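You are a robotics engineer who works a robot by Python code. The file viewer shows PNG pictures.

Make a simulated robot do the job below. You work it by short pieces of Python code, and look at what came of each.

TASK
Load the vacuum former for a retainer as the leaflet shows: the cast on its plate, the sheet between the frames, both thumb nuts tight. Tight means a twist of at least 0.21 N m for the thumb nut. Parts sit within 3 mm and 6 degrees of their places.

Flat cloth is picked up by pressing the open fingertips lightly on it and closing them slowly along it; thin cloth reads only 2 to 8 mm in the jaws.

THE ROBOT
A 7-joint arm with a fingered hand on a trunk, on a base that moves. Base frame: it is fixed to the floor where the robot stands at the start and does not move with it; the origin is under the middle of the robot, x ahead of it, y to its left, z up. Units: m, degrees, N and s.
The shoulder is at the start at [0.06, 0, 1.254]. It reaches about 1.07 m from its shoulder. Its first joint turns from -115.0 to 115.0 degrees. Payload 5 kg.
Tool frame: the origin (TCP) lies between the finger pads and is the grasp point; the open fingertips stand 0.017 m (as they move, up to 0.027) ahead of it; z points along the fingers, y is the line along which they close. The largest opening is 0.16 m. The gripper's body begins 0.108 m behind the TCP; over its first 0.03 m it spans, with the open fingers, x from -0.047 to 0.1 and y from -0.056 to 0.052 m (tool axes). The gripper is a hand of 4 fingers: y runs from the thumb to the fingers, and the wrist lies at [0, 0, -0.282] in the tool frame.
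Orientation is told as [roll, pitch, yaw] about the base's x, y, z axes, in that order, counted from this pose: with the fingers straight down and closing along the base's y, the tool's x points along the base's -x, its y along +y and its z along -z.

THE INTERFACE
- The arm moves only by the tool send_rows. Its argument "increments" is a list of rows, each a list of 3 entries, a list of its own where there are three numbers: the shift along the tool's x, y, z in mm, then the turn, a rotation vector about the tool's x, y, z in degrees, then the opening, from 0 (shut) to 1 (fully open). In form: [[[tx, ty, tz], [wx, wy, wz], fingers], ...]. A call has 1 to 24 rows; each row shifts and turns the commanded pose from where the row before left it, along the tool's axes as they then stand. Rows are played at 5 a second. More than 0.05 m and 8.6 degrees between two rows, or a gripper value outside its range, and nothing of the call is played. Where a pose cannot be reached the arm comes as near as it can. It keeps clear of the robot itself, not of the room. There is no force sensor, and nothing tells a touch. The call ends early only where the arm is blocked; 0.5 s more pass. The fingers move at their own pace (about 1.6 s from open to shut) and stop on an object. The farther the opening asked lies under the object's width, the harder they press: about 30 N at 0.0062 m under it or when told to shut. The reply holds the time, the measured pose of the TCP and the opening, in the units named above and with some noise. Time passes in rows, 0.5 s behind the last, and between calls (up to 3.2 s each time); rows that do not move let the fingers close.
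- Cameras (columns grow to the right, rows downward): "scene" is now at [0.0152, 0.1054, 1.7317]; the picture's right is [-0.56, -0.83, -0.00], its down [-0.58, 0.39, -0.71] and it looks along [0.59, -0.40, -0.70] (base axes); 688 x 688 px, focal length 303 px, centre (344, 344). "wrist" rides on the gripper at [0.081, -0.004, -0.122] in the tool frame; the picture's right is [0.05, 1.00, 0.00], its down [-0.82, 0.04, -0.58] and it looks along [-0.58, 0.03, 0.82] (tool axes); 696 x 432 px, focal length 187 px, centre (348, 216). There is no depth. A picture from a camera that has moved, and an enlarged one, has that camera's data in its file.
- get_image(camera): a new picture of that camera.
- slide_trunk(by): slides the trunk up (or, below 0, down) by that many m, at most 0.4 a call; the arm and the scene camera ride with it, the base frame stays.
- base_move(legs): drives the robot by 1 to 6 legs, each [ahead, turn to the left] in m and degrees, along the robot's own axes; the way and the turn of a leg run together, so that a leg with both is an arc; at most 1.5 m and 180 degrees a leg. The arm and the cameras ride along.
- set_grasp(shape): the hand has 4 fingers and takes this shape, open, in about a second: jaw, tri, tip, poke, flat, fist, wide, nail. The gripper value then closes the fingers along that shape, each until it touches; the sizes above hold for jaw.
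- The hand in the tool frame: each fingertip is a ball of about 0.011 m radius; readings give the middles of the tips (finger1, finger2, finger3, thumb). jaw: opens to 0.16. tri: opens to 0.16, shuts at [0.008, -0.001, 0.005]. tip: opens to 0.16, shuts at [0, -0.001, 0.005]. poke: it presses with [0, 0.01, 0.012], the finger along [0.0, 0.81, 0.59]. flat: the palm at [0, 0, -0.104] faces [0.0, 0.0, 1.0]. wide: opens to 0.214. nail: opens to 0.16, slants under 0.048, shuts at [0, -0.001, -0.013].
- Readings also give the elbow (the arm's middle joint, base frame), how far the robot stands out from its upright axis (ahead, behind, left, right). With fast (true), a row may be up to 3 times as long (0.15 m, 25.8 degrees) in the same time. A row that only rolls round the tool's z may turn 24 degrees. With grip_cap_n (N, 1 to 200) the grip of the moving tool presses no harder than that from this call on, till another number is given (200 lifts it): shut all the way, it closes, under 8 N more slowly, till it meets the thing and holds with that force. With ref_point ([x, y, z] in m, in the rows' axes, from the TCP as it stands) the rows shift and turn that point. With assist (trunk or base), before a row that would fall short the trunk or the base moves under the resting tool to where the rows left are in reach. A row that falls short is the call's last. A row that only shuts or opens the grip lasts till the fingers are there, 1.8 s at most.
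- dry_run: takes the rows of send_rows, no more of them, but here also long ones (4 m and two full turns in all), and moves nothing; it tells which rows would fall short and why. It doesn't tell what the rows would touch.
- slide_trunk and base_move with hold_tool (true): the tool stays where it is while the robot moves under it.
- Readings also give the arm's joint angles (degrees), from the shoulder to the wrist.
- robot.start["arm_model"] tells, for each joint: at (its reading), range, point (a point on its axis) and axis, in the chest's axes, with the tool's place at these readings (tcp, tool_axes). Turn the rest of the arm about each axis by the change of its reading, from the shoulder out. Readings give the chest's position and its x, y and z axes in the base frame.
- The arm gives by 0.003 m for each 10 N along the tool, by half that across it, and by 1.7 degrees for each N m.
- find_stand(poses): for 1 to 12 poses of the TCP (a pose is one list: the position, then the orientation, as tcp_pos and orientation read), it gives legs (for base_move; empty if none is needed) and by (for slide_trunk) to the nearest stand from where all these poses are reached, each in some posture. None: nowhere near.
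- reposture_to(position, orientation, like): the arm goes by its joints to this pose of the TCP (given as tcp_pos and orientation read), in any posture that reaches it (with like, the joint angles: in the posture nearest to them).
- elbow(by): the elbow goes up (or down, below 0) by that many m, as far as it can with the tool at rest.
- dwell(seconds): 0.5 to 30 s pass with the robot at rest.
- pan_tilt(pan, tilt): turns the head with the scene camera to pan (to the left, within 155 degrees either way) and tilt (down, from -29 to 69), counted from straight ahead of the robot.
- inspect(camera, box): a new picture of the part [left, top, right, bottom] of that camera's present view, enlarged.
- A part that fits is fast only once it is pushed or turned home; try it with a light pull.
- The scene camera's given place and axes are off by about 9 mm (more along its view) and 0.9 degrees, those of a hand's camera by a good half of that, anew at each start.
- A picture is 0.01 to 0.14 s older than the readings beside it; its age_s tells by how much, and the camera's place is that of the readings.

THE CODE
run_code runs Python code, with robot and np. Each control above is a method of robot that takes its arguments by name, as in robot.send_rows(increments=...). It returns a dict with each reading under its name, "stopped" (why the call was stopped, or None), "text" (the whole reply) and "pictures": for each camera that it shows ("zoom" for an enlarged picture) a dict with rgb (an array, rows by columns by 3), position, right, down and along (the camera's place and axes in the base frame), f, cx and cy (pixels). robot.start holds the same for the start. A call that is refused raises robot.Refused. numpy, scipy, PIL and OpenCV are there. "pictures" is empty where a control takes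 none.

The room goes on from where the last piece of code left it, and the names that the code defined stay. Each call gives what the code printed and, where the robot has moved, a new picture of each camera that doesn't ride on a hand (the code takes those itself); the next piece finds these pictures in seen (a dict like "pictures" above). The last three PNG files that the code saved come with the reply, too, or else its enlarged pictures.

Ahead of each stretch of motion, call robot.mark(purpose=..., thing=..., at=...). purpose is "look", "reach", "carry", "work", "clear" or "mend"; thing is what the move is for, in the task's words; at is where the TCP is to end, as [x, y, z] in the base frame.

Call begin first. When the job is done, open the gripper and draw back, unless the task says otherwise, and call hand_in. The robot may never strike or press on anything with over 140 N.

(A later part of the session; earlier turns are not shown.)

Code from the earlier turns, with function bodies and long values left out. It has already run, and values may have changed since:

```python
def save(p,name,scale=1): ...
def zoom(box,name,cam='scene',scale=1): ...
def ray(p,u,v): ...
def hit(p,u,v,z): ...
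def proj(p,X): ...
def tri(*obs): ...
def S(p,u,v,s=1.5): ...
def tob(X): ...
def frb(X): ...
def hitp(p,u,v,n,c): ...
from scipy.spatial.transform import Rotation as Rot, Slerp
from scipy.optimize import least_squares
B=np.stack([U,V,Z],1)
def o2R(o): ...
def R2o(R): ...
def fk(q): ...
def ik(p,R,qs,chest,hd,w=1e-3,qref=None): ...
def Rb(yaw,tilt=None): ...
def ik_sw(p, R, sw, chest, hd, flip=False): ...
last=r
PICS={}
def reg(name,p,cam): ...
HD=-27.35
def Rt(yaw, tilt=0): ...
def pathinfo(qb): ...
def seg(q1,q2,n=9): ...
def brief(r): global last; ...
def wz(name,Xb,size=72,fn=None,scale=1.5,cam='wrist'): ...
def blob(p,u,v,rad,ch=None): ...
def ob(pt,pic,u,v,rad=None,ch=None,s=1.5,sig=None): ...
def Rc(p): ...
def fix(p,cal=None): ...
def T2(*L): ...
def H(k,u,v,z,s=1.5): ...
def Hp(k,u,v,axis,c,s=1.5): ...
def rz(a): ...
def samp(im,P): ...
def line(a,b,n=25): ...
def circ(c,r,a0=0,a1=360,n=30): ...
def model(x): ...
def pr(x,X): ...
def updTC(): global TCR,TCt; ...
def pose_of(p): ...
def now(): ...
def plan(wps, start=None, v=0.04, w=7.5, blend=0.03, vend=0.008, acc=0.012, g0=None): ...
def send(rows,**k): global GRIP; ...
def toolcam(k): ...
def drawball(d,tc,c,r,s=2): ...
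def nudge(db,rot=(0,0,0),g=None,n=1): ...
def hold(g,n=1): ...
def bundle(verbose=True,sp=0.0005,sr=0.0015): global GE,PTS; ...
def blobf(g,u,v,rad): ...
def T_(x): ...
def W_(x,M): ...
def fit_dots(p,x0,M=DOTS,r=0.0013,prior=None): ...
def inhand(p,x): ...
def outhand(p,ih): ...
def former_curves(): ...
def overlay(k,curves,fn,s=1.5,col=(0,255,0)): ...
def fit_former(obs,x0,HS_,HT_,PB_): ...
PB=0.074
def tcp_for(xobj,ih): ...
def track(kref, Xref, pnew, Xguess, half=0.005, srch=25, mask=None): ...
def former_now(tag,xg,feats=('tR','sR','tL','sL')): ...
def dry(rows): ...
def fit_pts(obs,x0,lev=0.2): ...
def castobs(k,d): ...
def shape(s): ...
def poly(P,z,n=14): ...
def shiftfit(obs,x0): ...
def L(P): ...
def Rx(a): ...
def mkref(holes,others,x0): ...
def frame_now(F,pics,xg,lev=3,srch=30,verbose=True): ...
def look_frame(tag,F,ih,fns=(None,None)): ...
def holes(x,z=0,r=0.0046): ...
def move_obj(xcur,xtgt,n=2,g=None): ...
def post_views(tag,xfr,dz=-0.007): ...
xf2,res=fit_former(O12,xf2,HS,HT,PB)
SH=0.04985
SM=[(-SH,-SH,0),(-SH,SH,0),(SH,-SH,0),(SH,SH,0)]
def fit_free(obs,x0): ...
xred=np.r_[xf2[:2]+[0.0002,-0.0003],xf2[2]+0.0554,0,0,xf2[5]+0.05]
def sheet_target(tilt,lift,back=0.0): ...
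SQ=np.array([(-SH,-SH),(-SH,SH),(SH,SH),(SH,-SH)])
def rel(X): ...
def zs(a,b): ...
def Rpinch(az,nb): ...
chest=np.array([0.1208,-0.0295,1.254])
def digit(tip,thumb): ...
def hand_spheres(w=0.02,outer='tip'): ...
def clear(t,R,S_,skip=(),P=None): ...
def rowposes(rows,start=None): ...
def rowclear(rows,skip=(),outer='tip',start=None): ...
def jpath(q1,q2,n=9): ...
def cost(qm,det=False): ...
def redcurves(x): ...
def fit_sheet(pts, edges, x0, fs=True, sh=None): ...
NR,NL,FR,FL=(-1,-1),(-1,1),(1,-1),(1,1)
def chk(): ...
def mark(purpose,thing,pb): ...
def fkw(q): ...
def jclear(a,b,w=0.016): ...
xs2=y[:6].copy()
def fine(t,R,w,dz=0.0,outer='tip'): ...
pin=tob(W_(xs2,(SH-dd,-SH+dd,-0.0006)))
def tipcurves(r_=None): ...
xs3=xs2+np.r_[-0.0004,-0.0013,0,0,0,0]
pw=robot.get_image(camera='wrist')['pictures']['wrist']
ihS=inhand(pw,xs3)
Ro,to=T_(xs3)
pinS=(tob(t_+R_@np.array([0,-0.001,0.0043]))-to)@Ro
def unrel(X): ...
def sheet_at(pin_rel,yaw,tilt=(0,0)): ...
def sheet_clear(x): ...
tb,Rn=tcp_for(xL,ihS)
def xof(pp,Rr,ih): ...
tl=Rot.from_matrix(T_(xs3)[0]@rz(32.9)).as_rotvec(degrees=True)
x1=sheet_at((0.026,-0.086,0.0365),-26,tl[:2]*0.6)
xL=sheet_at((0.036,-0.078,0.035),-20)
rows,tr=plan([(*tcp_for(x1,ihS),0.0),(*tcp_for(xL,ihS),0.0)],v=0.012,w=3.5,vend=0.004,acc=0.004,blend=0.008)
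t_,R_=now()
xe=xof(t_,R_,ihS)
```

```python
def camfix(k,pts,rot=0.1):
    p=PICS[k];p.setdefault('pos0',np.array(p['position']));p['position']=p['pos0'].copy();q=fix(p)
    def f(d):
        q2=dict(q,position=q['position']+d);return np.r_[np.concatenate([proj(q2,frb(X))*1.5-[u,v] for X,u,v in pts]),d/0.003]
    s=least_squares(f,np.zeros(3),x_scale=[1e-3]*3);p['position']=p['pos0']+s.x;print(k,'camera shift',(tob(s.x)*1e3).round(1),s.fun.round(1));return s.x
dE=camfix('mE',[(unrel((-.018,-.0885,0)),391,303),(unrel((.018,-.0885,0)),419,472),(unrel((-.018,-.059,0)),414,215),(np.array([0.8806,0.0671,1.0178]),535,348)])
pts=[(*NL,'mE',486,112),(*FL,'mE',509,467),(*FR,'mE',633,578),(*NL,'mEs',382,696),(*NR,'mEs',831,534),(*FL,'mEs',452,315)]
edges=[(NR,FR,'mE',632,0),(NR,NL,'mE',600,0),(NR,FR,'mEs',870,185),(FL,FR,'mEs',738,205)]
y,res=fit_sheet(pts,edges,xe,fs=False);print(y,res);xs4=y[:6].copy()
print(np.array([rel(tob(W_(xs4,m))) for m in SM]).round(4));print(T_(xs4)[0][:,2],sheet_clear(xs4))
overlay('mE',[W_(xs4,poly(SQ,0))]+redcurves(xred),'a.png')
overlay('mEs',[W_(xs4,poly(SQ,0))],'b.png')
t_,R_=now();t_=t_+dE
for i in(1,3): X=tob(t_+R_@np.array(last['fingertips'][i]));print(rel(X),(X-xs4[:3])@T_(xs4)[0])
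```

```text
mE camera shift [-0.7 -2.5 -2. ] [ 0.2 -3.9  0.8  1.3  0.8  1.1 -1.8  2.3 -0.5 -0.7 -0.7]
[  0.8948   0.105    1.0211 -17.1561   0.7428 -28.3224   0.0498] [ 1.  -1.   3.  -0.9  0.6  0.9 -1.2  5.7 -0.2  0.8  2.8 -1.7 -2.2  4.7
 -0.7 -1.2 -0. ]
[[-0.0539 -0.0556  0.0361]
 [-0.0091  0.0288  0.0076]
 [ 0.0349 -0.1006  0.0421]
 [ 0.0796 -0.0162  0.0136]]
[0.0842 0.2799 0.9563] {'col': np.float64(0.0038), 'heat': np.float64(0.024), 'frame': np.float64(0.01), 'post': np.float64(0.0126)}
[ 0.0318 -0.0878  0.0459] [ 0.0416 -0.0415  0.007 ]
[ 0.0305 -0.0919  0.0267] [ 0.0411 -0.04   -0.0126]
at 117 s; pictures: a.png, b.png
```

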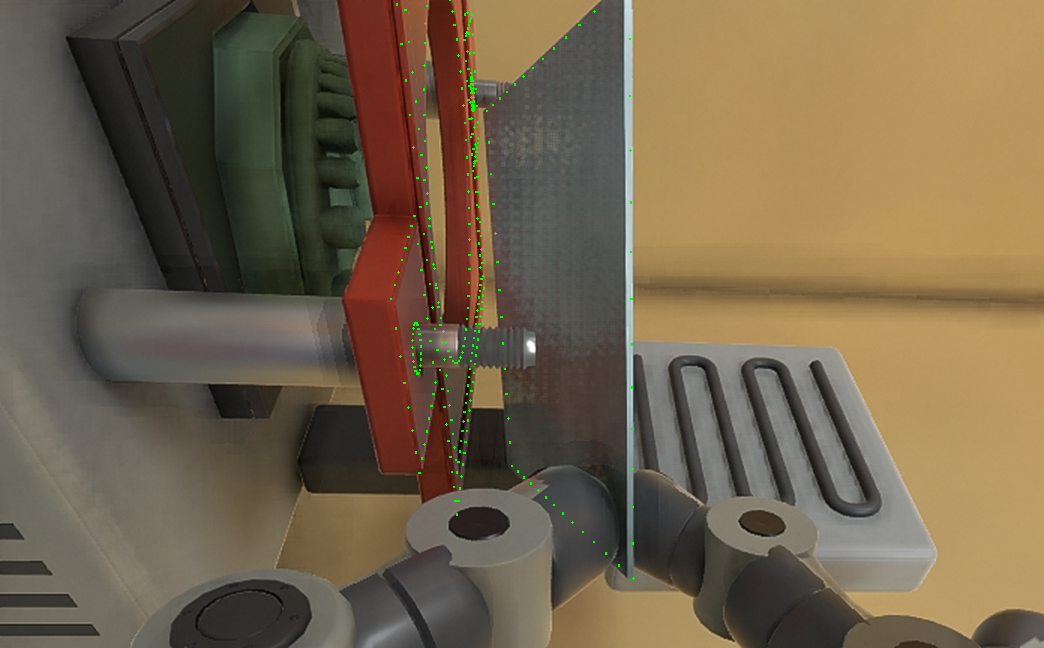

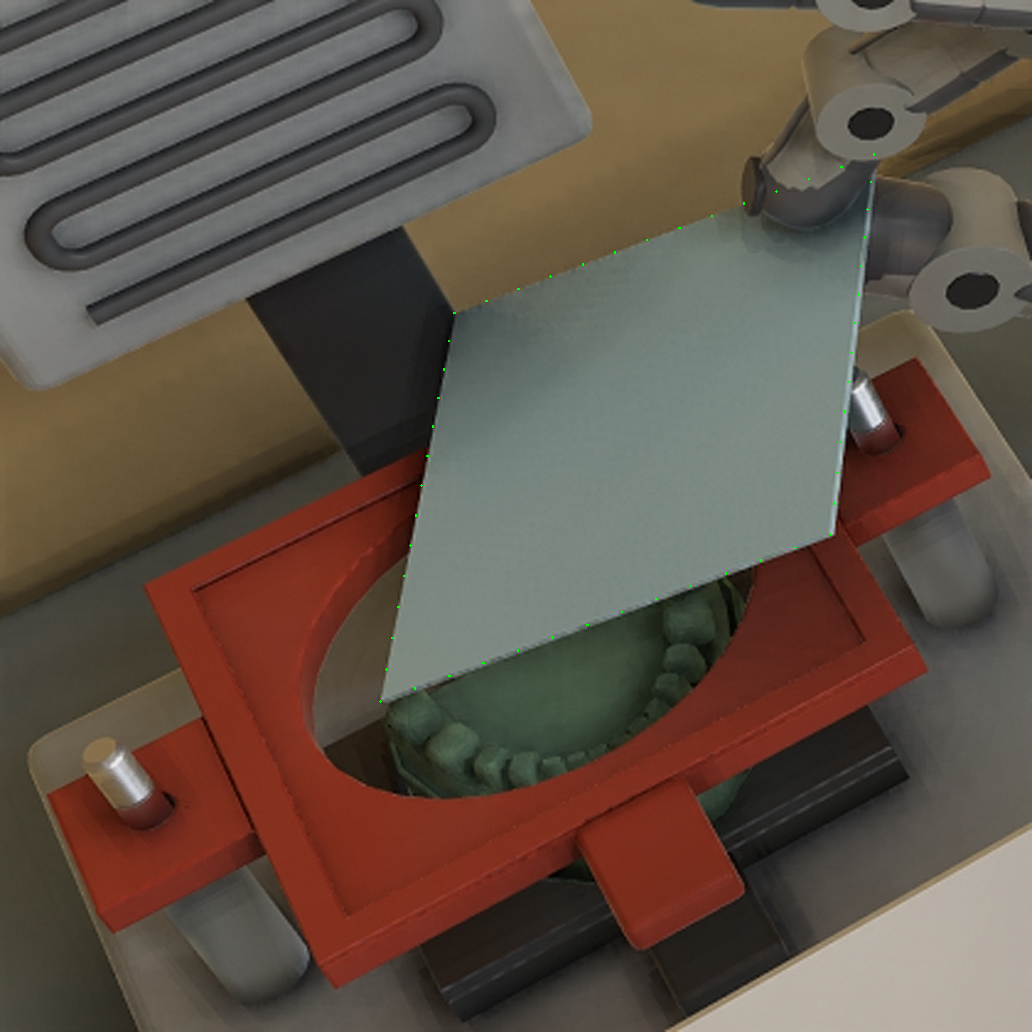

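```python
t_,R_=now();tT=t_+dE;RT=R_.copy()
Ro,to=T_(xs4);ihS=(RT.T@(frb(to)-tT),RT.T@B@Ro)
th=np.array(last['fingertips'][3])
def by_thumb(c_rel,dyaw,pitch=0,th=th):
    R=B@rz(dyaw)@B.T@RT@Rx(pitch);return tob(frb(unrel(c_rel))-R@th),R
print('pitch sign',tob((RT@Rx(5))[:,2]),tob(RT[:,2]))
for nm,c_,dy,pt,w_ in [('A',(0.038,-0.066,0.0265),8.3,0,0),('B',(0.038,-0.066,0.019),8.3,0,0),('C',(0.039,-0.070,0.011),8.3,0,0),('D',(0.040,-0.0738,0.001),8.3,0,0),('E',(0.040,-0.0738,-0.01),8.3,0,0)]:
    tb,Rn=by_thumb(c_,dy,pt);x_=xof(frb(tb),Rn,ihS)
    print(nm,tb,np.array([rel(tob(W_(x_,m))) for m in SM]).round(4).tolist(),{k:float(v) for k,v in sheet_clear(x_).items()});print('   ',fine(frb(tb),Rn,w_),round(clear(frb(tb),Rn,hand_spheres(0))['bench'],3))
    q_,e_,P_=ik(frb(tb),Rn,np.array(last['joint angles']),chest,HD);print('   ',q_.round(0),round(e_,4))
wps=[(*by_thumb((0.034,-0.076,0.0275),8.3),0),(*by_thumb((0.038,-0.066,0.0265),8.3),0),(*by_thumb((0.038,-0.066,0.019),8.3),0),(*by_thumb((0.039,-0.070,0.011),8.3),0),(*by_thumb((0.040,-0.0738,0.001),8.3),0)]
rows,tr=plan(wps,start=(tT,RT),v=0.008,w=2.5,vend=0.003,acc=0.003,blend=0.003);dry(rows)
```

```text
pitch sign [ 0.2443  0.9696 -0.0155] [0.2433 0.9673 0.0718]
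A [0.9194 0.0734 1.0313] [[-0.0508, -0.0423, 0.0359], [-0.0187, 0.0477, 0.0074], [0.0435, -0.074, 0.0419], [0.0756, 0.016, 0.0133]] {'col': 0.0074, 'heat': 0.0228, 'frame': 0.0062, 'post': 0.0192}
    {'body': 0.0055, 'ear': 0.0047, 'postR': 0.0193, 'postL': 0.1231, 'heater': 0.0049, 'column': 0.0487, 'deck': 0.0244, 'wall': 0.0856, 'leaflet': 0.1518} 0.039
    [  17.   98.   30.   24.  -84. -117.  101.] 0.0
B [0.9194 0.0734 1.0238] [[-0.0508, -0.0423, 0.0284], [-0.0187, 0.0477, -0.0001], [0.0435, -0.074, 0.0344], [0.0756, 0.016, 0.0058]] {'col': 0.0074, 'heat': 0.0284, 'frame': -0.0013, 'post': 0.0133}
    {'body': -0.0005, 'ear': 0.0048, 'postR': 0.0193, 'postL': 0.1231, 'heater': 0.0049, 'column': 0.0487, 'deck': 0.0175, 'wall': 0.0856, 'leaflet': 0.1506} 0.032
    [  16.  100.   31.   21.  -83. -119.  103.] 0.0
C [0.9203 0.0694 1.0158] [[-0.0498, -0.0463, 0.0204], [-0.0177, 0.0437, -0.0081], [0.0445, -0.078, 0.0264], [0.0766, 0.012, -0.0022]] {'col': 0.0064, 'heat': 0.0338, 'frame': -0.0093, 'post': 0.0062}
    {'body': -0.0035, 'ear': 0.0058, 'postR': 0.0205, 'postL': 0.1272, 'heater': 0.0084, 'column': 0.0511, 'deck': 0.013, 'wall': 0.0847, 'leaflet': 0.1519} 0.024
    [  15.  104.   33.   12.  -83. -122.  108.] 0.0067
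D [0.9212 0.0656 1.0058] [[-0.0488, -0.0501, 0.0104], [-0.0167, 0.0399, -0.0181], [0.0455, -0.0818, 0.0164], [0.0776, 0.0082, -0.0122]] {'col': 0.0054, 'heat': 0.0419, 'frame': -0.0157, 'post': 0.0028}
    {'body': -0.0026, 'ear': 0.008, 'postR': 0.0219, 'postL': 0.1311, 'heater': 0.0119, 'column': 0.0534, 'deck': 0.0089, 'wall': 0.0838, 'leaflet': 0.1528} 0.014
    [  15.  105.   32.   12.  -82. -121.  107.] 0.0246
E [0.9212 0.0656 0.9948] [[-0.0488, -0.0501, -0.0006], [-0.0167, 0.0399, -0.0291], [0.0455, -0.0818, 0.0054], [0.0776, 0.0082, -0.0232]] {'col': 0.0054, 'heat': 0.0517, 'frame': -0.0267, 'post': 0.0028}
    {'body': -0.0009, 'ear': 0.0107, 'postR': 0.0219, 'postL': 0.1311, 'heater': 0.0119, 'column': 0.0534, 'deck': 0.0007, 'wall': 0.0838, 'leaflet': 0.1511} 0.003
    [  15.  106.   30.   12.  -81. -120.  106.] 0.0375
11 would fall short: row 8 (row 8: the arm is stretched; short by 0.005 m and 0.0 degrees; the last pose is in reach with the trunk moved by -0.05 m; with assist the robot looks for a place from which the rows are in reach)
fingertips at the last pose, as now bent (base frame): [[0.861, -0.255, 1.107], [0.892, -0.261, 1.018], [0.914, -0.283, 1.109], [0.89, -0.264, 0.999]]
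at 117 s; pictures: scene
```

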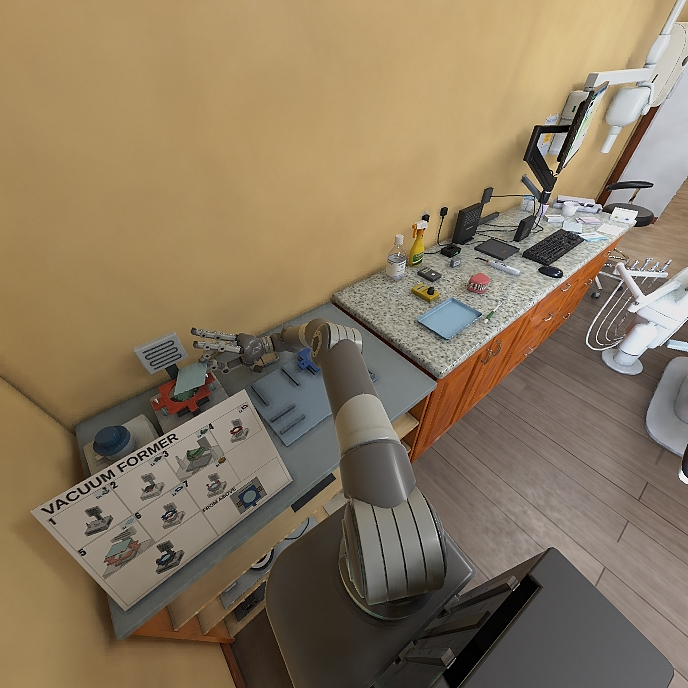

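```python
qn=np.array(last['joint angles'])
for by in(-0.04,-0.06,-0.08,-0.10):
    o=[]
    for c_ in((0.038,-0.067,0.0265),(0.040,-0.0738,0.001),(0.040,-0.0738,-0.004)):
        tb,Rn=by_thumb(c_,8.3);q_,e_,P_=ik(frb(tb),Rn,qn,chest+[0,0,by],HD);o.append((q_.round(0).tolist(),round(e_,4),tob(P_[3]).round(2).tolist()))
    print(by,o)
def fine2(t,R,tips,dz=0):
    # real tips, knuckles as cylinders
    S_=[(*tips[3],.013),(*tips[1],.010),(*tips[0],.011),(*tips[2],.011)]
    dy=tips[3][1]+0.013;D=np.array([0,-.026+min(dy,0)*0.6,-.020]);Pp=np.array([0,-.051+min(dy,0)*0.45,-.051])
    for s_ in np.linspace(0,1,6): S_+=[(*(np.array(tips[3])*(1-s_)+D*s_),.013),(*(D*(1-s_)+Pp*s_),.0135)]
    for c_,rr in((D,.0138),(Pp,.015)):
        for x_ in(-.014,-.007,0,.007,.014):
            for a in np.radians(np.arange(0,360,20)): S_.append((x_,c_[1]+rr*np.cos(a),c_[2]+rr*np.sin(a),0))
    S_=np.array(S_);X=tob(t+S_[:,:3]@R.T);Xr=(X-xred[:3])@rz(xred[5]);rad=S_[:,3]
    def bx(lo,hi): return round(float((np.linalg.norm(np.maximum(np.maximum(np.array(lo)-Xr,Xr-np.array(hi)),0),axis=1)-rad).min()),4)
    return dict(body=bx((-.059,-.059,-.007),(.059,.059,.0013)),ear=bx((-.018,-.0885,-.007),(.018,.0885,0)),post=bx((-.004,-.078,-.05),(.004,-.07,.0215)),deck=bx((-.072,-.0975,-.11),(.1,.0975,-.0554)),heater=bx((.075,-.056,.045),(.11,.056,.151)))
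tips=last['fingertips']
for c_ in [(0.038,-0.067,0.0265),(0.038,-0.067,0.019),(0.039,-0.0705,0.011),(0.040,-0.074,0.001),(0.040,-0.074,-0.004)]:
    tb,Rn=by_thumb(c_,8.3);print(c_,fine2(frb(tb),Rn,tips))
```

```text
-0.04 [([20.0, 90.0, 30.0, 35.0, -85.0, -114.0, 97.0], np.float64(0.0), [0.54, -0.14, 1.18]), ([18.0, 96.0, 31.0, 25.0, -84.0, -118.0, 102.0], np.float64(0.0), [0.54, -0.13, 1.14]), ([18.0, 97.0, 31.0, 23.0, -83.0, -119.0, 103.0], np.float64(0.0), [0.54, -0.12, 1.13])]
-0.06 [([21.0, 87.0, 30.0, 38.0, -85.0, -113.0, 97.0], np.float64(0.0), [0.54, -0.15, 1.18]), ([19.0, 92.0, 30.0, 31.0, -84.0, -116.0, 100.0], np.float64(0.0), [0.54, -0.14, 1.14]), ([19.0, 93.0, 30.0, 30.0, -84.0, -116.0, 100.0], np.float64(0.0), [0.54, -0.14, 1.14])]
-0.08 [([21.0, 85.0, 30.0, 41.0, -85.0, -112.0, 97.0], np.float64(0.0), [0.54, -0.15, 1.18]), ([20.0, 89.0, 30.0, 35.0, -84.0, -114.0, 99.0], np.float64(0.0), [0.54, -0.15, 1.15]), ([20.0, 90.0, 30.0, 34.0, -84.0, -115.0, 99.0], np.float64(0.0), [0.54, -0.14, 1.14])]
-0.1 [([22.0, 82.0, 30.0, 43.0, -85.0, -111.0, 97.0], np.float64(0.0), [0.53, -0.15, 1.17]), ([21.0, 86.0, 30.0, 38.0, -85.0, -113.0, 98.0], np.float64(0.0), [0.54, -0.15, 1.15]), ([21.0, 87.0, 30.0, 37.0, -85.0, -113.0, 98.0], np.float64(0.0), [0.54, -0.15, 1.14])]
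(0.038, -0.067, 0.0265) {'body': 0.0106, 'ear': 0.0045, 'post': 0.0193, 'deck': 0.0244, 'heater': 0.0102}
(0.038, -0.067, 0.019) {'body': 0.0053, 'ear': 0.0051, 'post': 0.0193, 'deck': 0.0179, 'heater': 0.0102}
(0.039, -0.0705, 0.011) {'body': 0.002, 'ear': 0.0063, 'post': 0.0205, 'deck': 0.0135, 'heater': 0.0131}
(0.04, -0.074, 0.001) {'body': 0.002, 'ear': 0.007, 'post': 0.0218, 'deck': 0.0106, 'heater': 0.0163}
(0.04, -0.074, -0.004) {'body': 0.002, 'ear': 0.0075, 'post': 0.0218, 'deck': 0.0073, 'heater': 0.0163}
at 117 s; pictures: none, as the robot has not moved
```

```python
tb,Rn=by_thumb((0.038,-0.067,0.0265),8.3)
mark('mend','sheet',tb)
r=robot.slide_trunk(by=-0.06,hold_tool=True);brief(r);print(r['fingertips'])
t_,R_=now();print(tob(t_+dE)-tob(tT))
wps=[(*by_thumb((0.033,-0.080,0.0275),6),0),(tb,Rn,0)]
rows,tr=plan(wps,start=(t_+dE,R_),v=0.008,w=2.5,vend=0.004,acc=0.003,blend=0.004)
assert np.linalg.norm(t_+dE-tT)<0.005
r=send(rows)
t_,R_=now();xe=xof(t_+dE,R_,ihS);print(xe)
def views2(tag,xe,d=np.zeros(3),sz=170):
    wz(tag,unrel((0.01,-0.05,0.015)),size=sz);PICS[tag]['pos0']=np.array(PICS[tag]['position']);PICS[tag]['position']=PICS[tag]['pos0']+d
    overlay(tag,[W_(xe,poly(SQ,0))]+redcurves(xred)[3:]+[W_(xf2,c) for c in former_curves()[4::5]],'a.png')
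    wz(tag+'s',unrel((0.005,-0.005,0.012)),size=70,cam='scene')
    overlay(tag+'s',[W_(xe,poly(SQ,0))]+redcurves(xred)[3:]+[W_(xf2,c) for c in former_curves()[4::5]],'b.png')
views2('mF',xe,dE)
```

```text
t 118.3 tcp_b [0.9128 0.0483 1.0336] ori [94.1, -0.3, -35.4] w 0.0 q [26.2, 79.3, 27.3, 56.2, -83.8, -101.2, 81.7] elb [ 0.52 -0.18  1.23] chz 1.194 stop None
[[0.0296, 0.1002, 0.0034], [-0.0002, 0.0102, 0.0059], [-0.0301, 0.102, 0.002], [-0.0002, -0.0074, 0.0024]]
[ 0.0006 -0.0002 -0.    ]
t 120.0 tcp_b [0.9211 0.0758 1.0327] ori [93.7, 0.1, -27.2] w 0.0 q [20.6, 87.1, 30.5, 38.4, -86.1, -111.4, 96.8] elb [ 0.54 -0.15  1.18] chz 1.1945 stop None
 actual [0.9206 0.0761 1.0326] [93.63  0.07 -5.82] tips [[0.0296, 0.1002, 0.0034], [0.0003, 0.008, 0.006], [-0.0301, 0.102, 0.002], [0.0001, -0.0074, 0.0009]]
[  0.8952   0.1278   1.02   -17.5871  -0.2301 -20.0152]
at 120 s; pictures: scene, a.png, b.png
```

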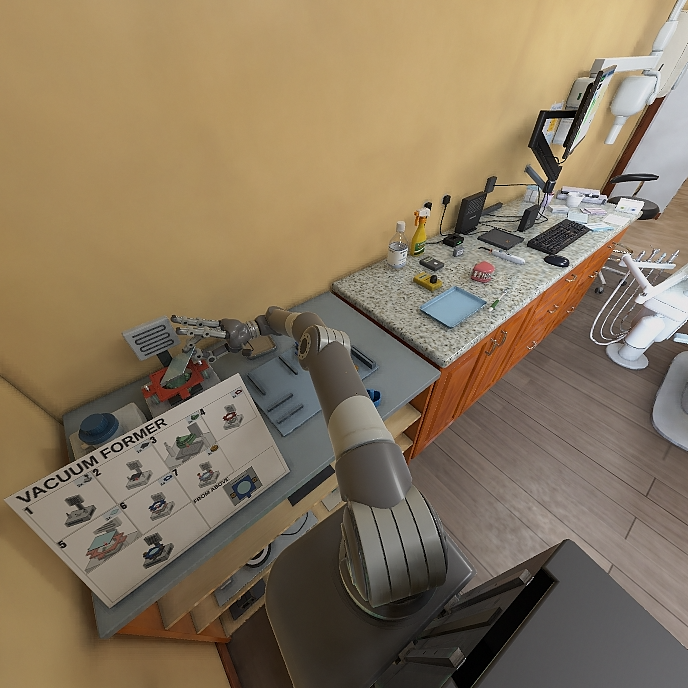

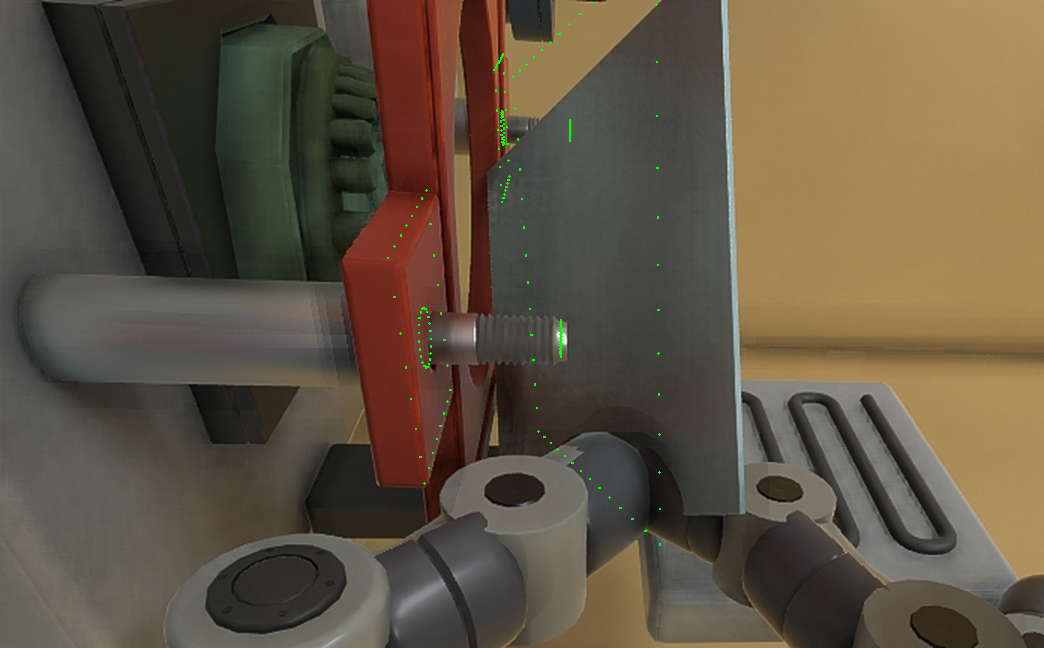

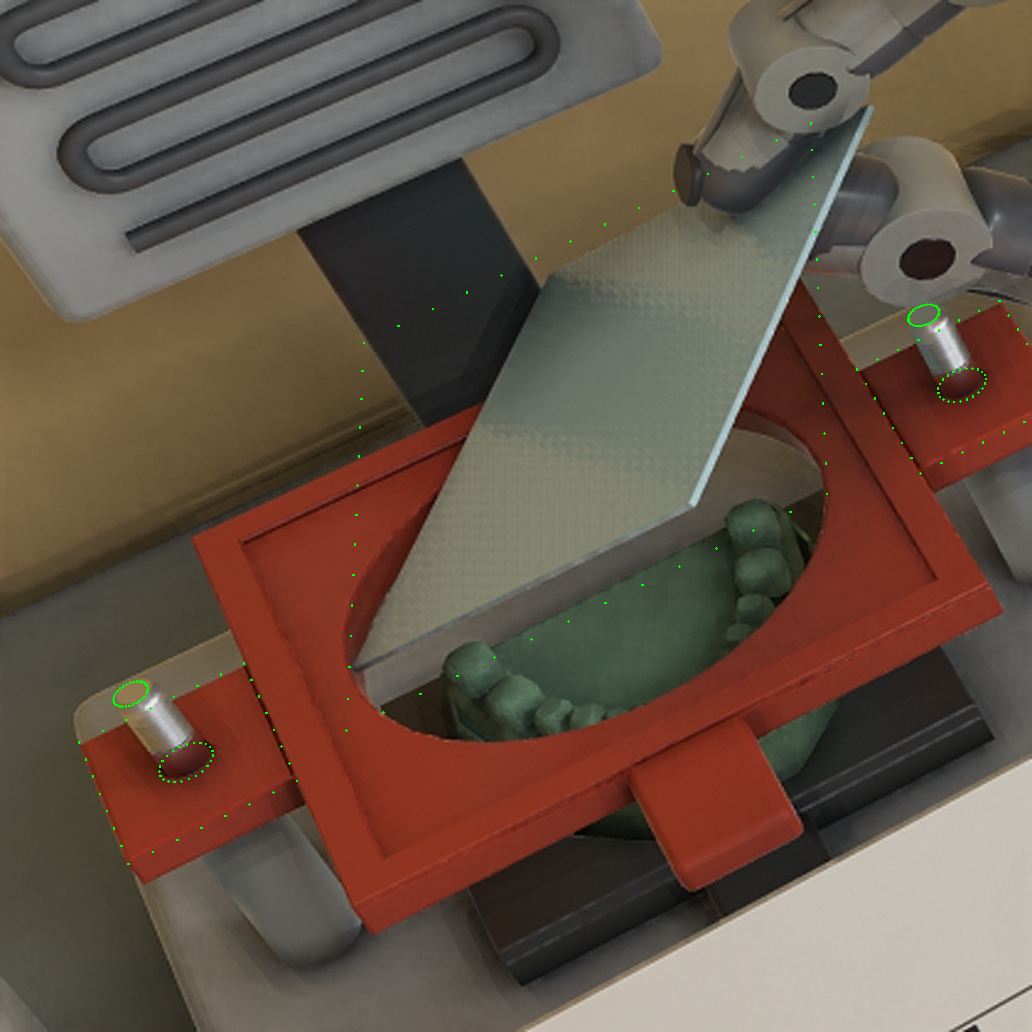

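```python
dF=camfix('mF',[(unrel((-.018,-.0885,0)),404,261),(unrel((.018,-.0885,0)),426,486),(unrel((-.018,-.059,0)),437,193),(np.array([0.8806,0.0671,1.0178]),566,340)])
pts=[(*NL,'mF',489,175),(*FR,'mF',745,514),(*NL,'mFs',352,667),(*NR,'mFs',689,503),(*FL,'mFs',547,276),(*FR,'mFs',867,106)]
edges=[(NR,FR,'mF',730,0),(NR,NL,'mF',665,0),(NL,FL,'mF',498,450)]
y,res=fit_sheet(pts,edges,xe,fs=False);print(y,res);xs5=y[:6].copy()
print(np.array([rel(tob(W_(xs5,m))) for m in SM]).round(4));n_=T_(xs5)[0][:,2];print(n_,np.degrees(np.arccos(n_[2])),sheet_clear(xs5))
t_,R_=now();t_=t_+dF
for i in(1,3): X=tob(t_+R_@np.array(last['fingertips'][i]));print(rel(X),(X-xs5[:3])@T_(xs5)[0])
print('normal in tool',R_.T@frb(n_))
wz('mF2',tob(t_),size=80,fn='a.png')
wz('mF2s',tob(t_),size=36,fn='b.png',cam='scene')
save(robot.get_image(camera='wrist')['pictures']['wrist'],'c.png',1.5)
```

```text
mF camera shift [-1.4 -3.2 -3. ] [-5.3  0.4  6.9 -2.1 -2.5  0.9  2.1  0.7 -0.8 -0.8 -1. ]
[  0.8985   0.1208   1.0217 -30.5156   8.1546 -39.7008   0.0499] [ 1.7 -1.2 -0.7 -1.4  0.3  5.1 -0.   1.1  2.1 -0.2  1.4 -2.3 -3.7  5.7
  4.6  0. ]
[[-0.0503 -0.0214  0.0485]
 [ 0.0053  0.0438 -0.0025]
 [ 0.0273 -0.0838  0.0533]
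 [ 0.0829 -0.0187  0.0023]]
[0.2972 0.4195 0.8577] 30.939113766491452 {'col': np.float64(0.0035), 'heat': np.float64(0.0258), 'frame': np.float64(-0.0035), 'post': np.float64(0.0278)}
[ 0.0382 -0.062   0.0417] [ 0.0441 -0.0236  0.0024]
[ 0.038  -0.0661  0.026 ] [ 0.0458 -0.0183 -0.0128]
normal in tool [-0.2522  0.828   0.5009]
at 120 s; pictures: a.png, b.png, c.png
```

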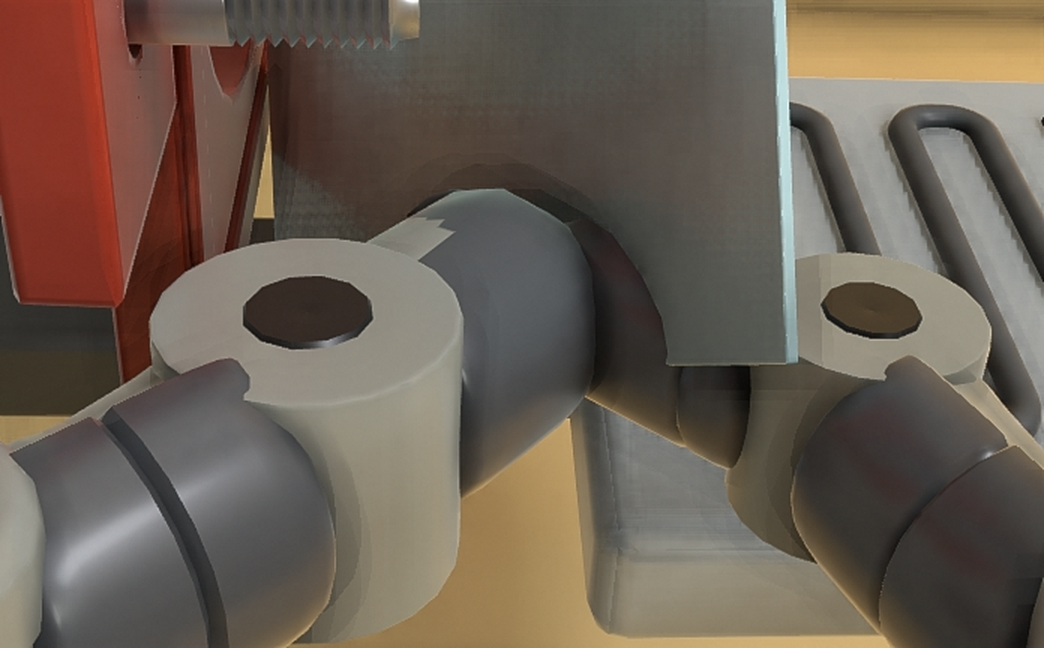

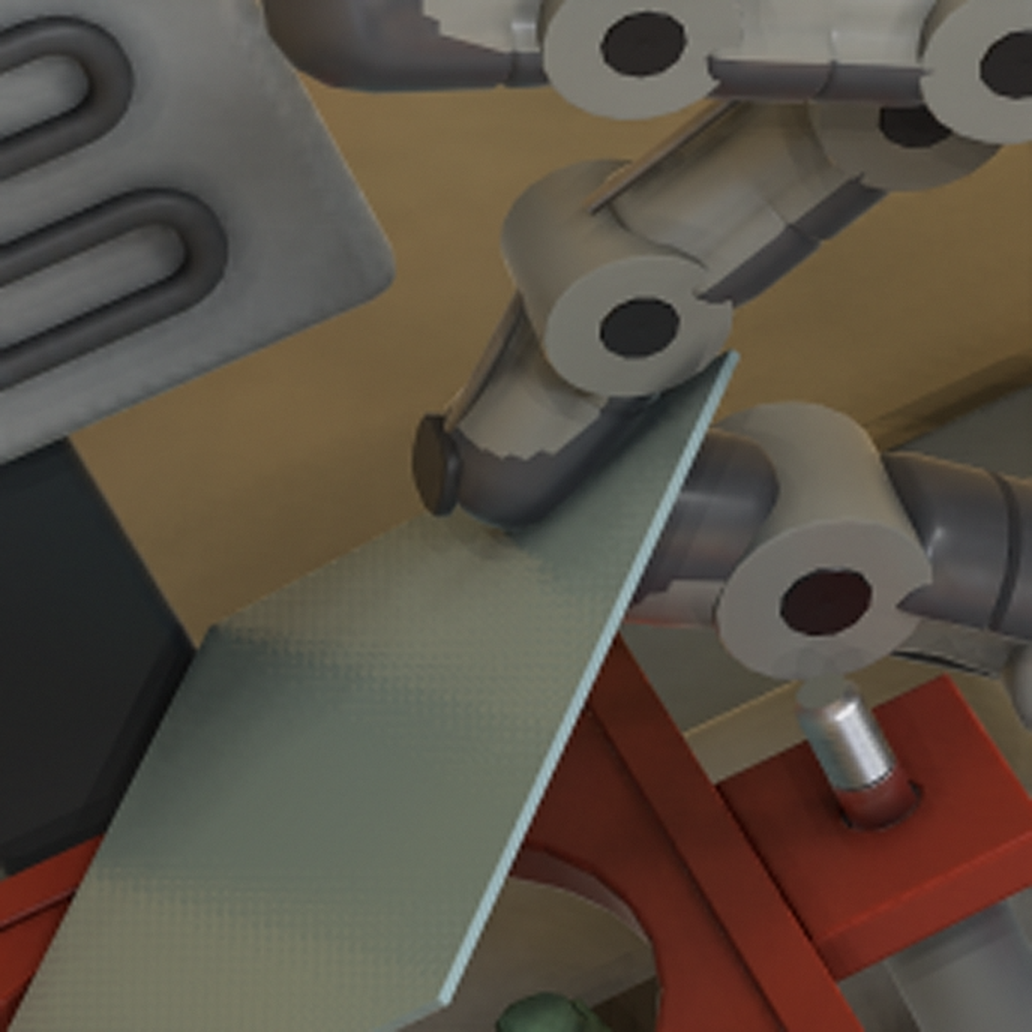

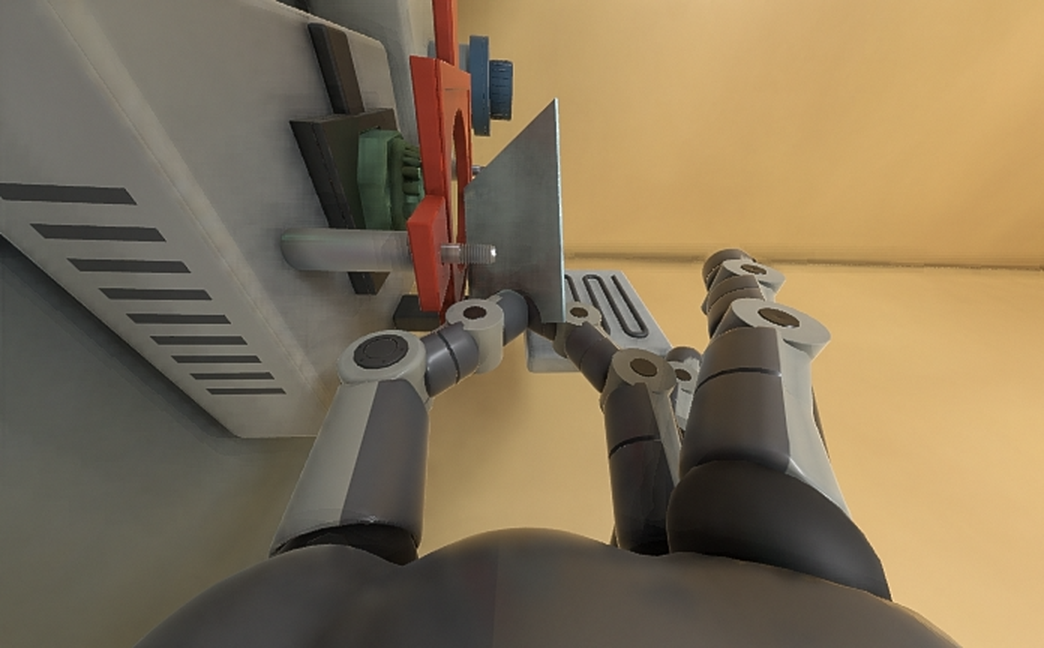

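```python
t_,R_=now();tb=tob(t_)+[-0.002,-0.012,0.001]
print(fine2(frb(tb)+dF,R_,last['fingertips']))
mark('mend','sheet',tb)
r=send(nudge([-2,-12,1],n=3))
views2('mG',xs5+np.r_[-0.002,-0.012,0,0,0,0],dF)
```

```text
{'body': 0.0187, 'ear': 0.0035, 'post': 0.0186, 'deck': 0.0307, 'heater': 0.0208}
t 121.1 tcp_b [0.9199 0.0714 1.0318] ori [93.9, 0.1, -27.0] w 0.0 q [20.9, 87.6, 30.8, 37.5, -85.8, -112.5, 97.6] elb [ 0.54 -0.15  1.18] chz 1.195 stop None
 actual [0.9205 0.0712 1.0325] [93.96  0.09 -5.88] tips [[0.0296, 0.1002, 0.0034], [-0.0001, 0.0071, 0.0053], [-0.0301, 0.102, 0.002], [0.0001, -0.0074, 0.0009]]
at 121 s; pictures: scene, a.png, b.png
```

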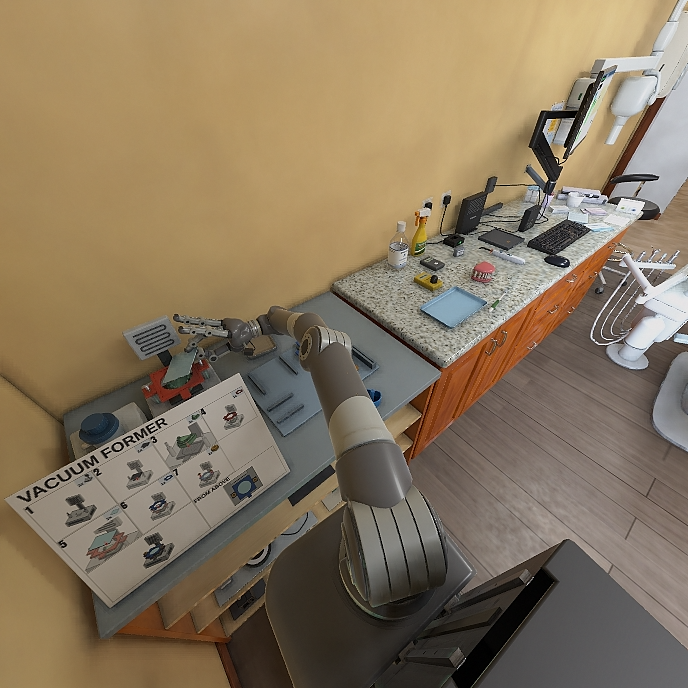

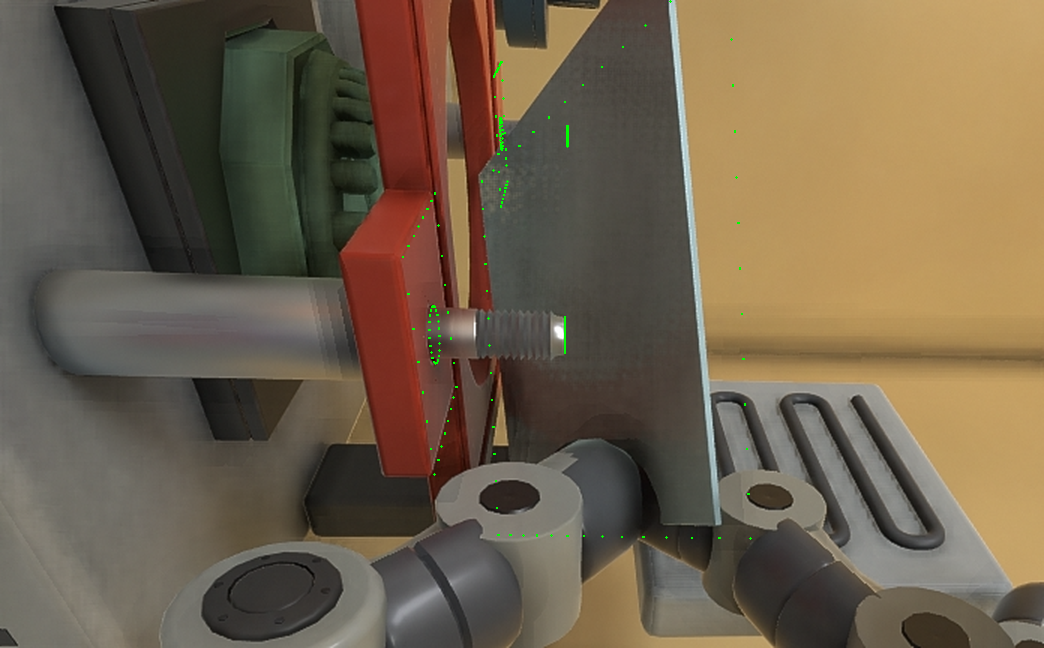

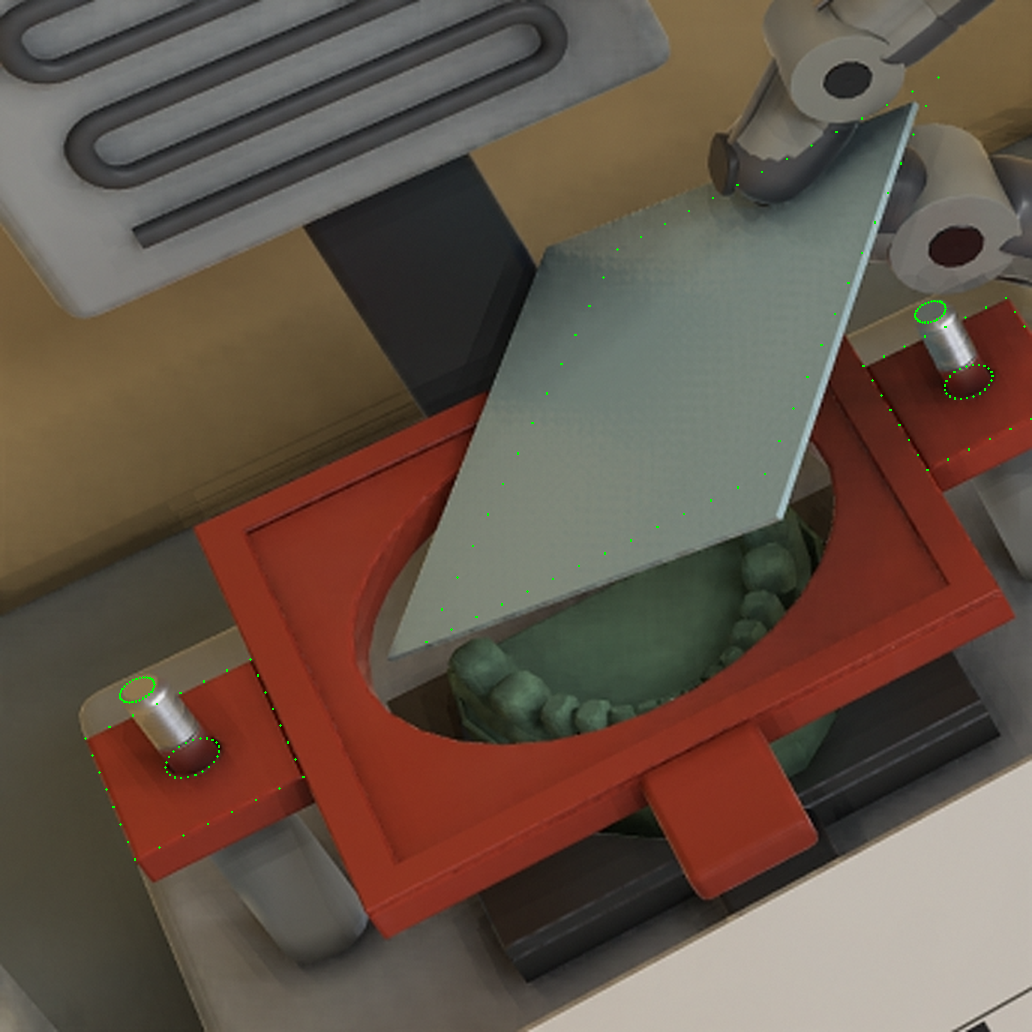

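```python
t_,R_=now();print(tob(t_));print(last['text'])
print(nudge([-2,-12,1],n=3))
wz('mG2s',np.array([0.88,-0.10,1.03]),size=200,fn='b.png',cam='scene')
save(robot.get_image(camera='wrist')['pictures']['wrist'],'c.png',1.5)
print(robot.dry_run(increments=[[[0,0,0],[0,0,0],0]])['text'])
for i in(0,1,2,3): print(t_+R_@np.array(last['fingertips'][i]))
```

```text
[0.9205 0.0712 1.0325]
time: 121.1
tcp_pos: [0.8835, -0.2661, 1.0318]
orientation: [93.9, 0.1, -27.0]
grip_width: 0.0
shape: tip
fingertips: [[0.0296, 0.1002, 0.0034], [-0.0001, 0.0071, 0.0053], [-0.0301, 0.102, 0.002], [0.0001, -0.0074, 0.0009]]
joint angles: [20.9, 87.6, 30.8, 37.5, -85.8, -112.5, 97.6]
elbow: [0.4489, -0.3333, 1.1775]
joints allow a turn about the tool's z of: [70.0, -270.0]
trunk travel left (down, up): [-0.803, 0.187]
robot x, y, heading: [0.1206, -0.0283, -27.3]
stands out: [0.841, 0.302, 0.345, 0.345]
chest position: [0.1207, -0.0278, 1.195]
chest axes: [[0.8886, -0.4586, -0.0001], [0.4586, 0.8886, 0.0], [0.0001, 0.0, 1.0]]
head pan, tilt: [-34.2, 44.5]
[[[0.254, 0.612, -4.015], [0.0, 0.0, 0.0], 0.0], [[0.254, 0.612, -4.015], [0.0, 0.0, 0.0], 0.0], [[0.254, 0.612, -4.015], [0.0, 0.0, 0.0], 0.0]]
every row is in reach
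fingertips at the last pose, as now bent (base frame): [[0.855, -0.258, 1.133], [0.886, -0.263, 1.04], [0.908, -0.287, 1.135], [0.884, -0.267, 1.026]]
[ 0.8561 -0.2562  1.1328]
[ 0.8862 -0.2623  1.04  ]
[ 0.9085 -0.2848  1.1344]
[ 0.8844 -0.2652  1.0252]
at 121 s; pictures: scene, b.png, c.png
```

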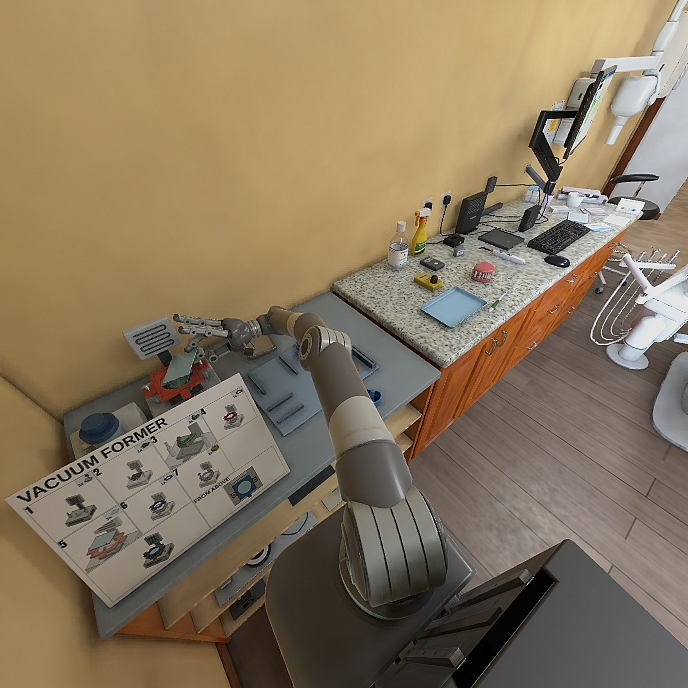

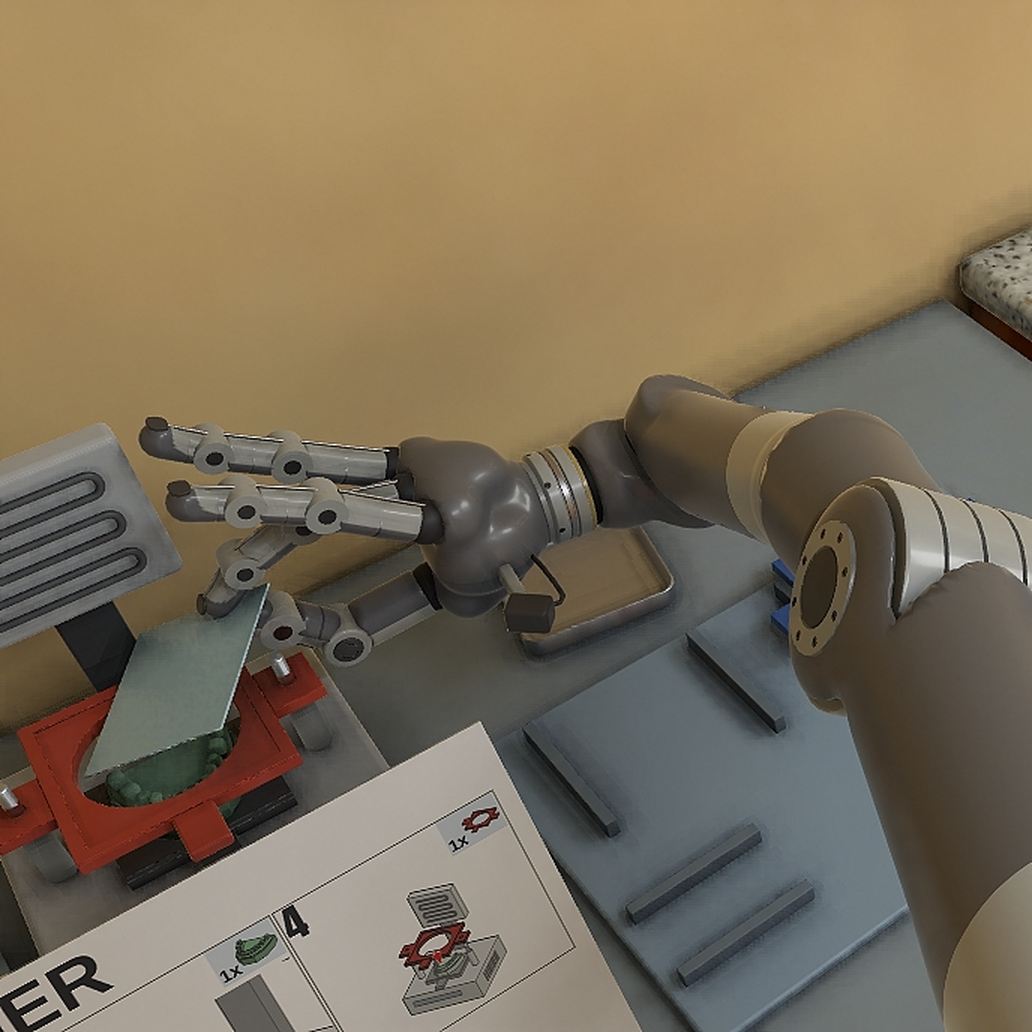

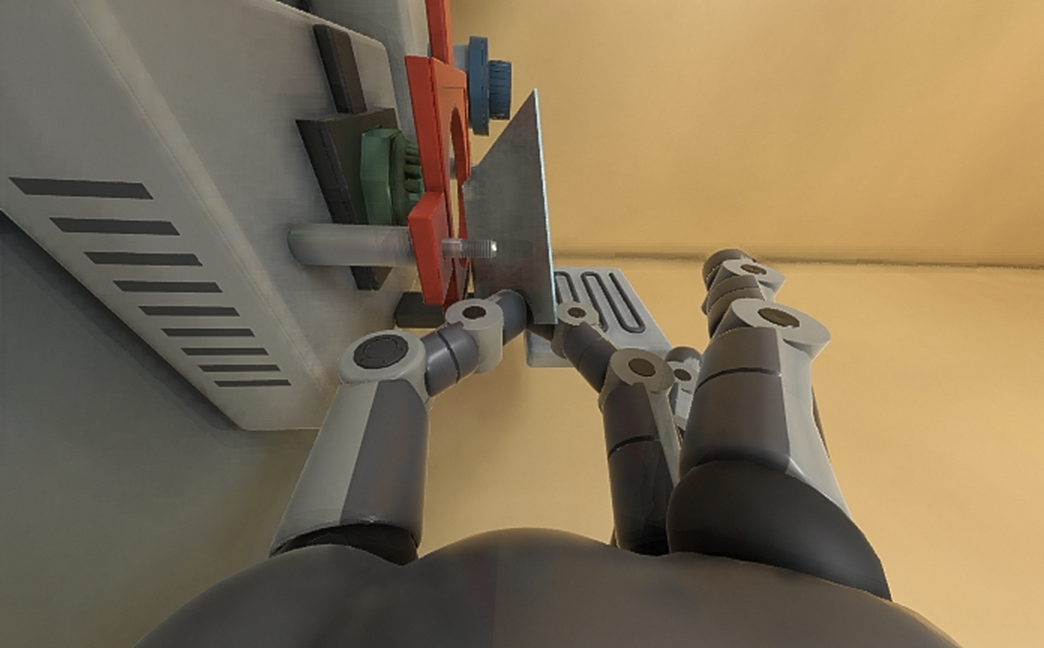

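```python
dG=camfix('mG',[(unrel((-.018,-.0885,0)),400,254),(unrel((.018,-.0885,0)),428,477),(unrel((-.018,-.059,0)),433,192),(np.array([0.8806,0.0671,1.0178]),564,336)])
wz('mG3',unrel((0.085,-0.01,-0.02)),size=90,fn='a.png');PICS['mG3']['position']=np.array(PICS['mG3']['position'])+dG
for k,L_ in(('mE',[(312,405),(299,470),(303,492)]),('mF',[(331,445),(305,505),(312,535)]),('mG',[(327,445),(304,500),(310,533)])):
    print(k,[rel(H(k,u,v,0.9409)).round(4).tolist() for u,v in L_])
pts=[(*NL,'mG',481,174),(*FR,'mG',721,524),(*NL,'mGs',388,658),(*NR,'mGs',778,517),(*FL,'mGs',547,248),(*FR,'mGs',913,102)]
edges=[(NR,FR,'mG',675,0),(NR,NL,'mG',609,0),(NL,FL,'mG',515,455)]
y,res=fit_sheet(pts,edges,xs5,fs=False);print(y,res);xs6=y[:6].copy()
print(np.array([rel(tob(W_(xs6,m))) for m in SM]).round(4));n_=T_(xs6)[0][:,2];print(n_,np.degrees(np.arccos(n_[2])))
t_,R_=now();t_=t_+dG
for i in(1,3): X=tob(t_+R_@np.array(last['fingertips'][i]));print(rel(X),(X-xs6[:3])@T_(xs6)[0])
print('normal in tool',R_.T@frb(n_))
def boxc(lo,hi,n=20):
    P=np.array([[lo[0],lo[1]],[lo[0],hi[1]],[hi[0],hi[1]],[hi[0],lo[1]]]);o=[poly(P,lo[2],6),poly(P,hi[2],6)]+[np.linspace(np.r_[p_,lo[2]],np.r_[p_,hi[2]],n) for p_ in P]
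    return [W_(xred,c_) for c_ in o]
wz('mG3s',unrel((0.08,-0.01,0.02)),size=36,cam='scene')
overlay('mG3s',boxc((0.083,-0.015,-0.0554),(0.107,0.015,0.045),40),'b.png')
overlay('mG3',boxc((0.083,-0.015,-0.0554),(0.107,0.015,0.045),40),'a.png')
```

```text
mG camera shift [-0.5 -1.6 -2.8] [-1.6  1.2  3.3 -0.2 -1.2 -0.8 -0.1 -0.5 -0.4 -0.4 -0.9]
mE [[0.0791, 0.0127, -0.0554], [0.0855, -0.0134, -0.0554], [0.093, -0.0158, -0.0554]]
mF [[0.0807, 0.0134, -0.0554], [0.0818, -0.0157, -0.0554], [0.0923, -0.017, -0.0554]]
mG [[0.0806, 0.0136, -0.0554], [0.082, -0.0135, -0.0554], [0.0927, -0.0159, -0.0554]]
[  0.8974   0.1153   1.0196 -25.6958   1.9073 -38.0127   0.0498] [ 1.   0.4  1.3  0.7 -0.2  2.8  0.4  1.8 -0.6 -0.5  1.6 -0.1 -0.7  2.7
 -1.2 -0. ]
[[-0.0533 -0.0316  0.0383]
 [ 0.0039  0.0389 -0.0028]
 [ 0.0267 -0.09    0.0494]
 [ 0.0839 -0.0195  0.0083]]
[0.1708 0.3915 0.9042] 25.28709745616617
[ 0.0393 -0.066   0.0409] [ 0.0449 -0.0221  0.0039]
[ 0.0388 -0.0694  0.0261] [ 0.0449 -0.0187 -0.0109]
normal in tool [-0.1284  0.8741  0.4684]
at 121 s; pictures: b.png, a.png
```

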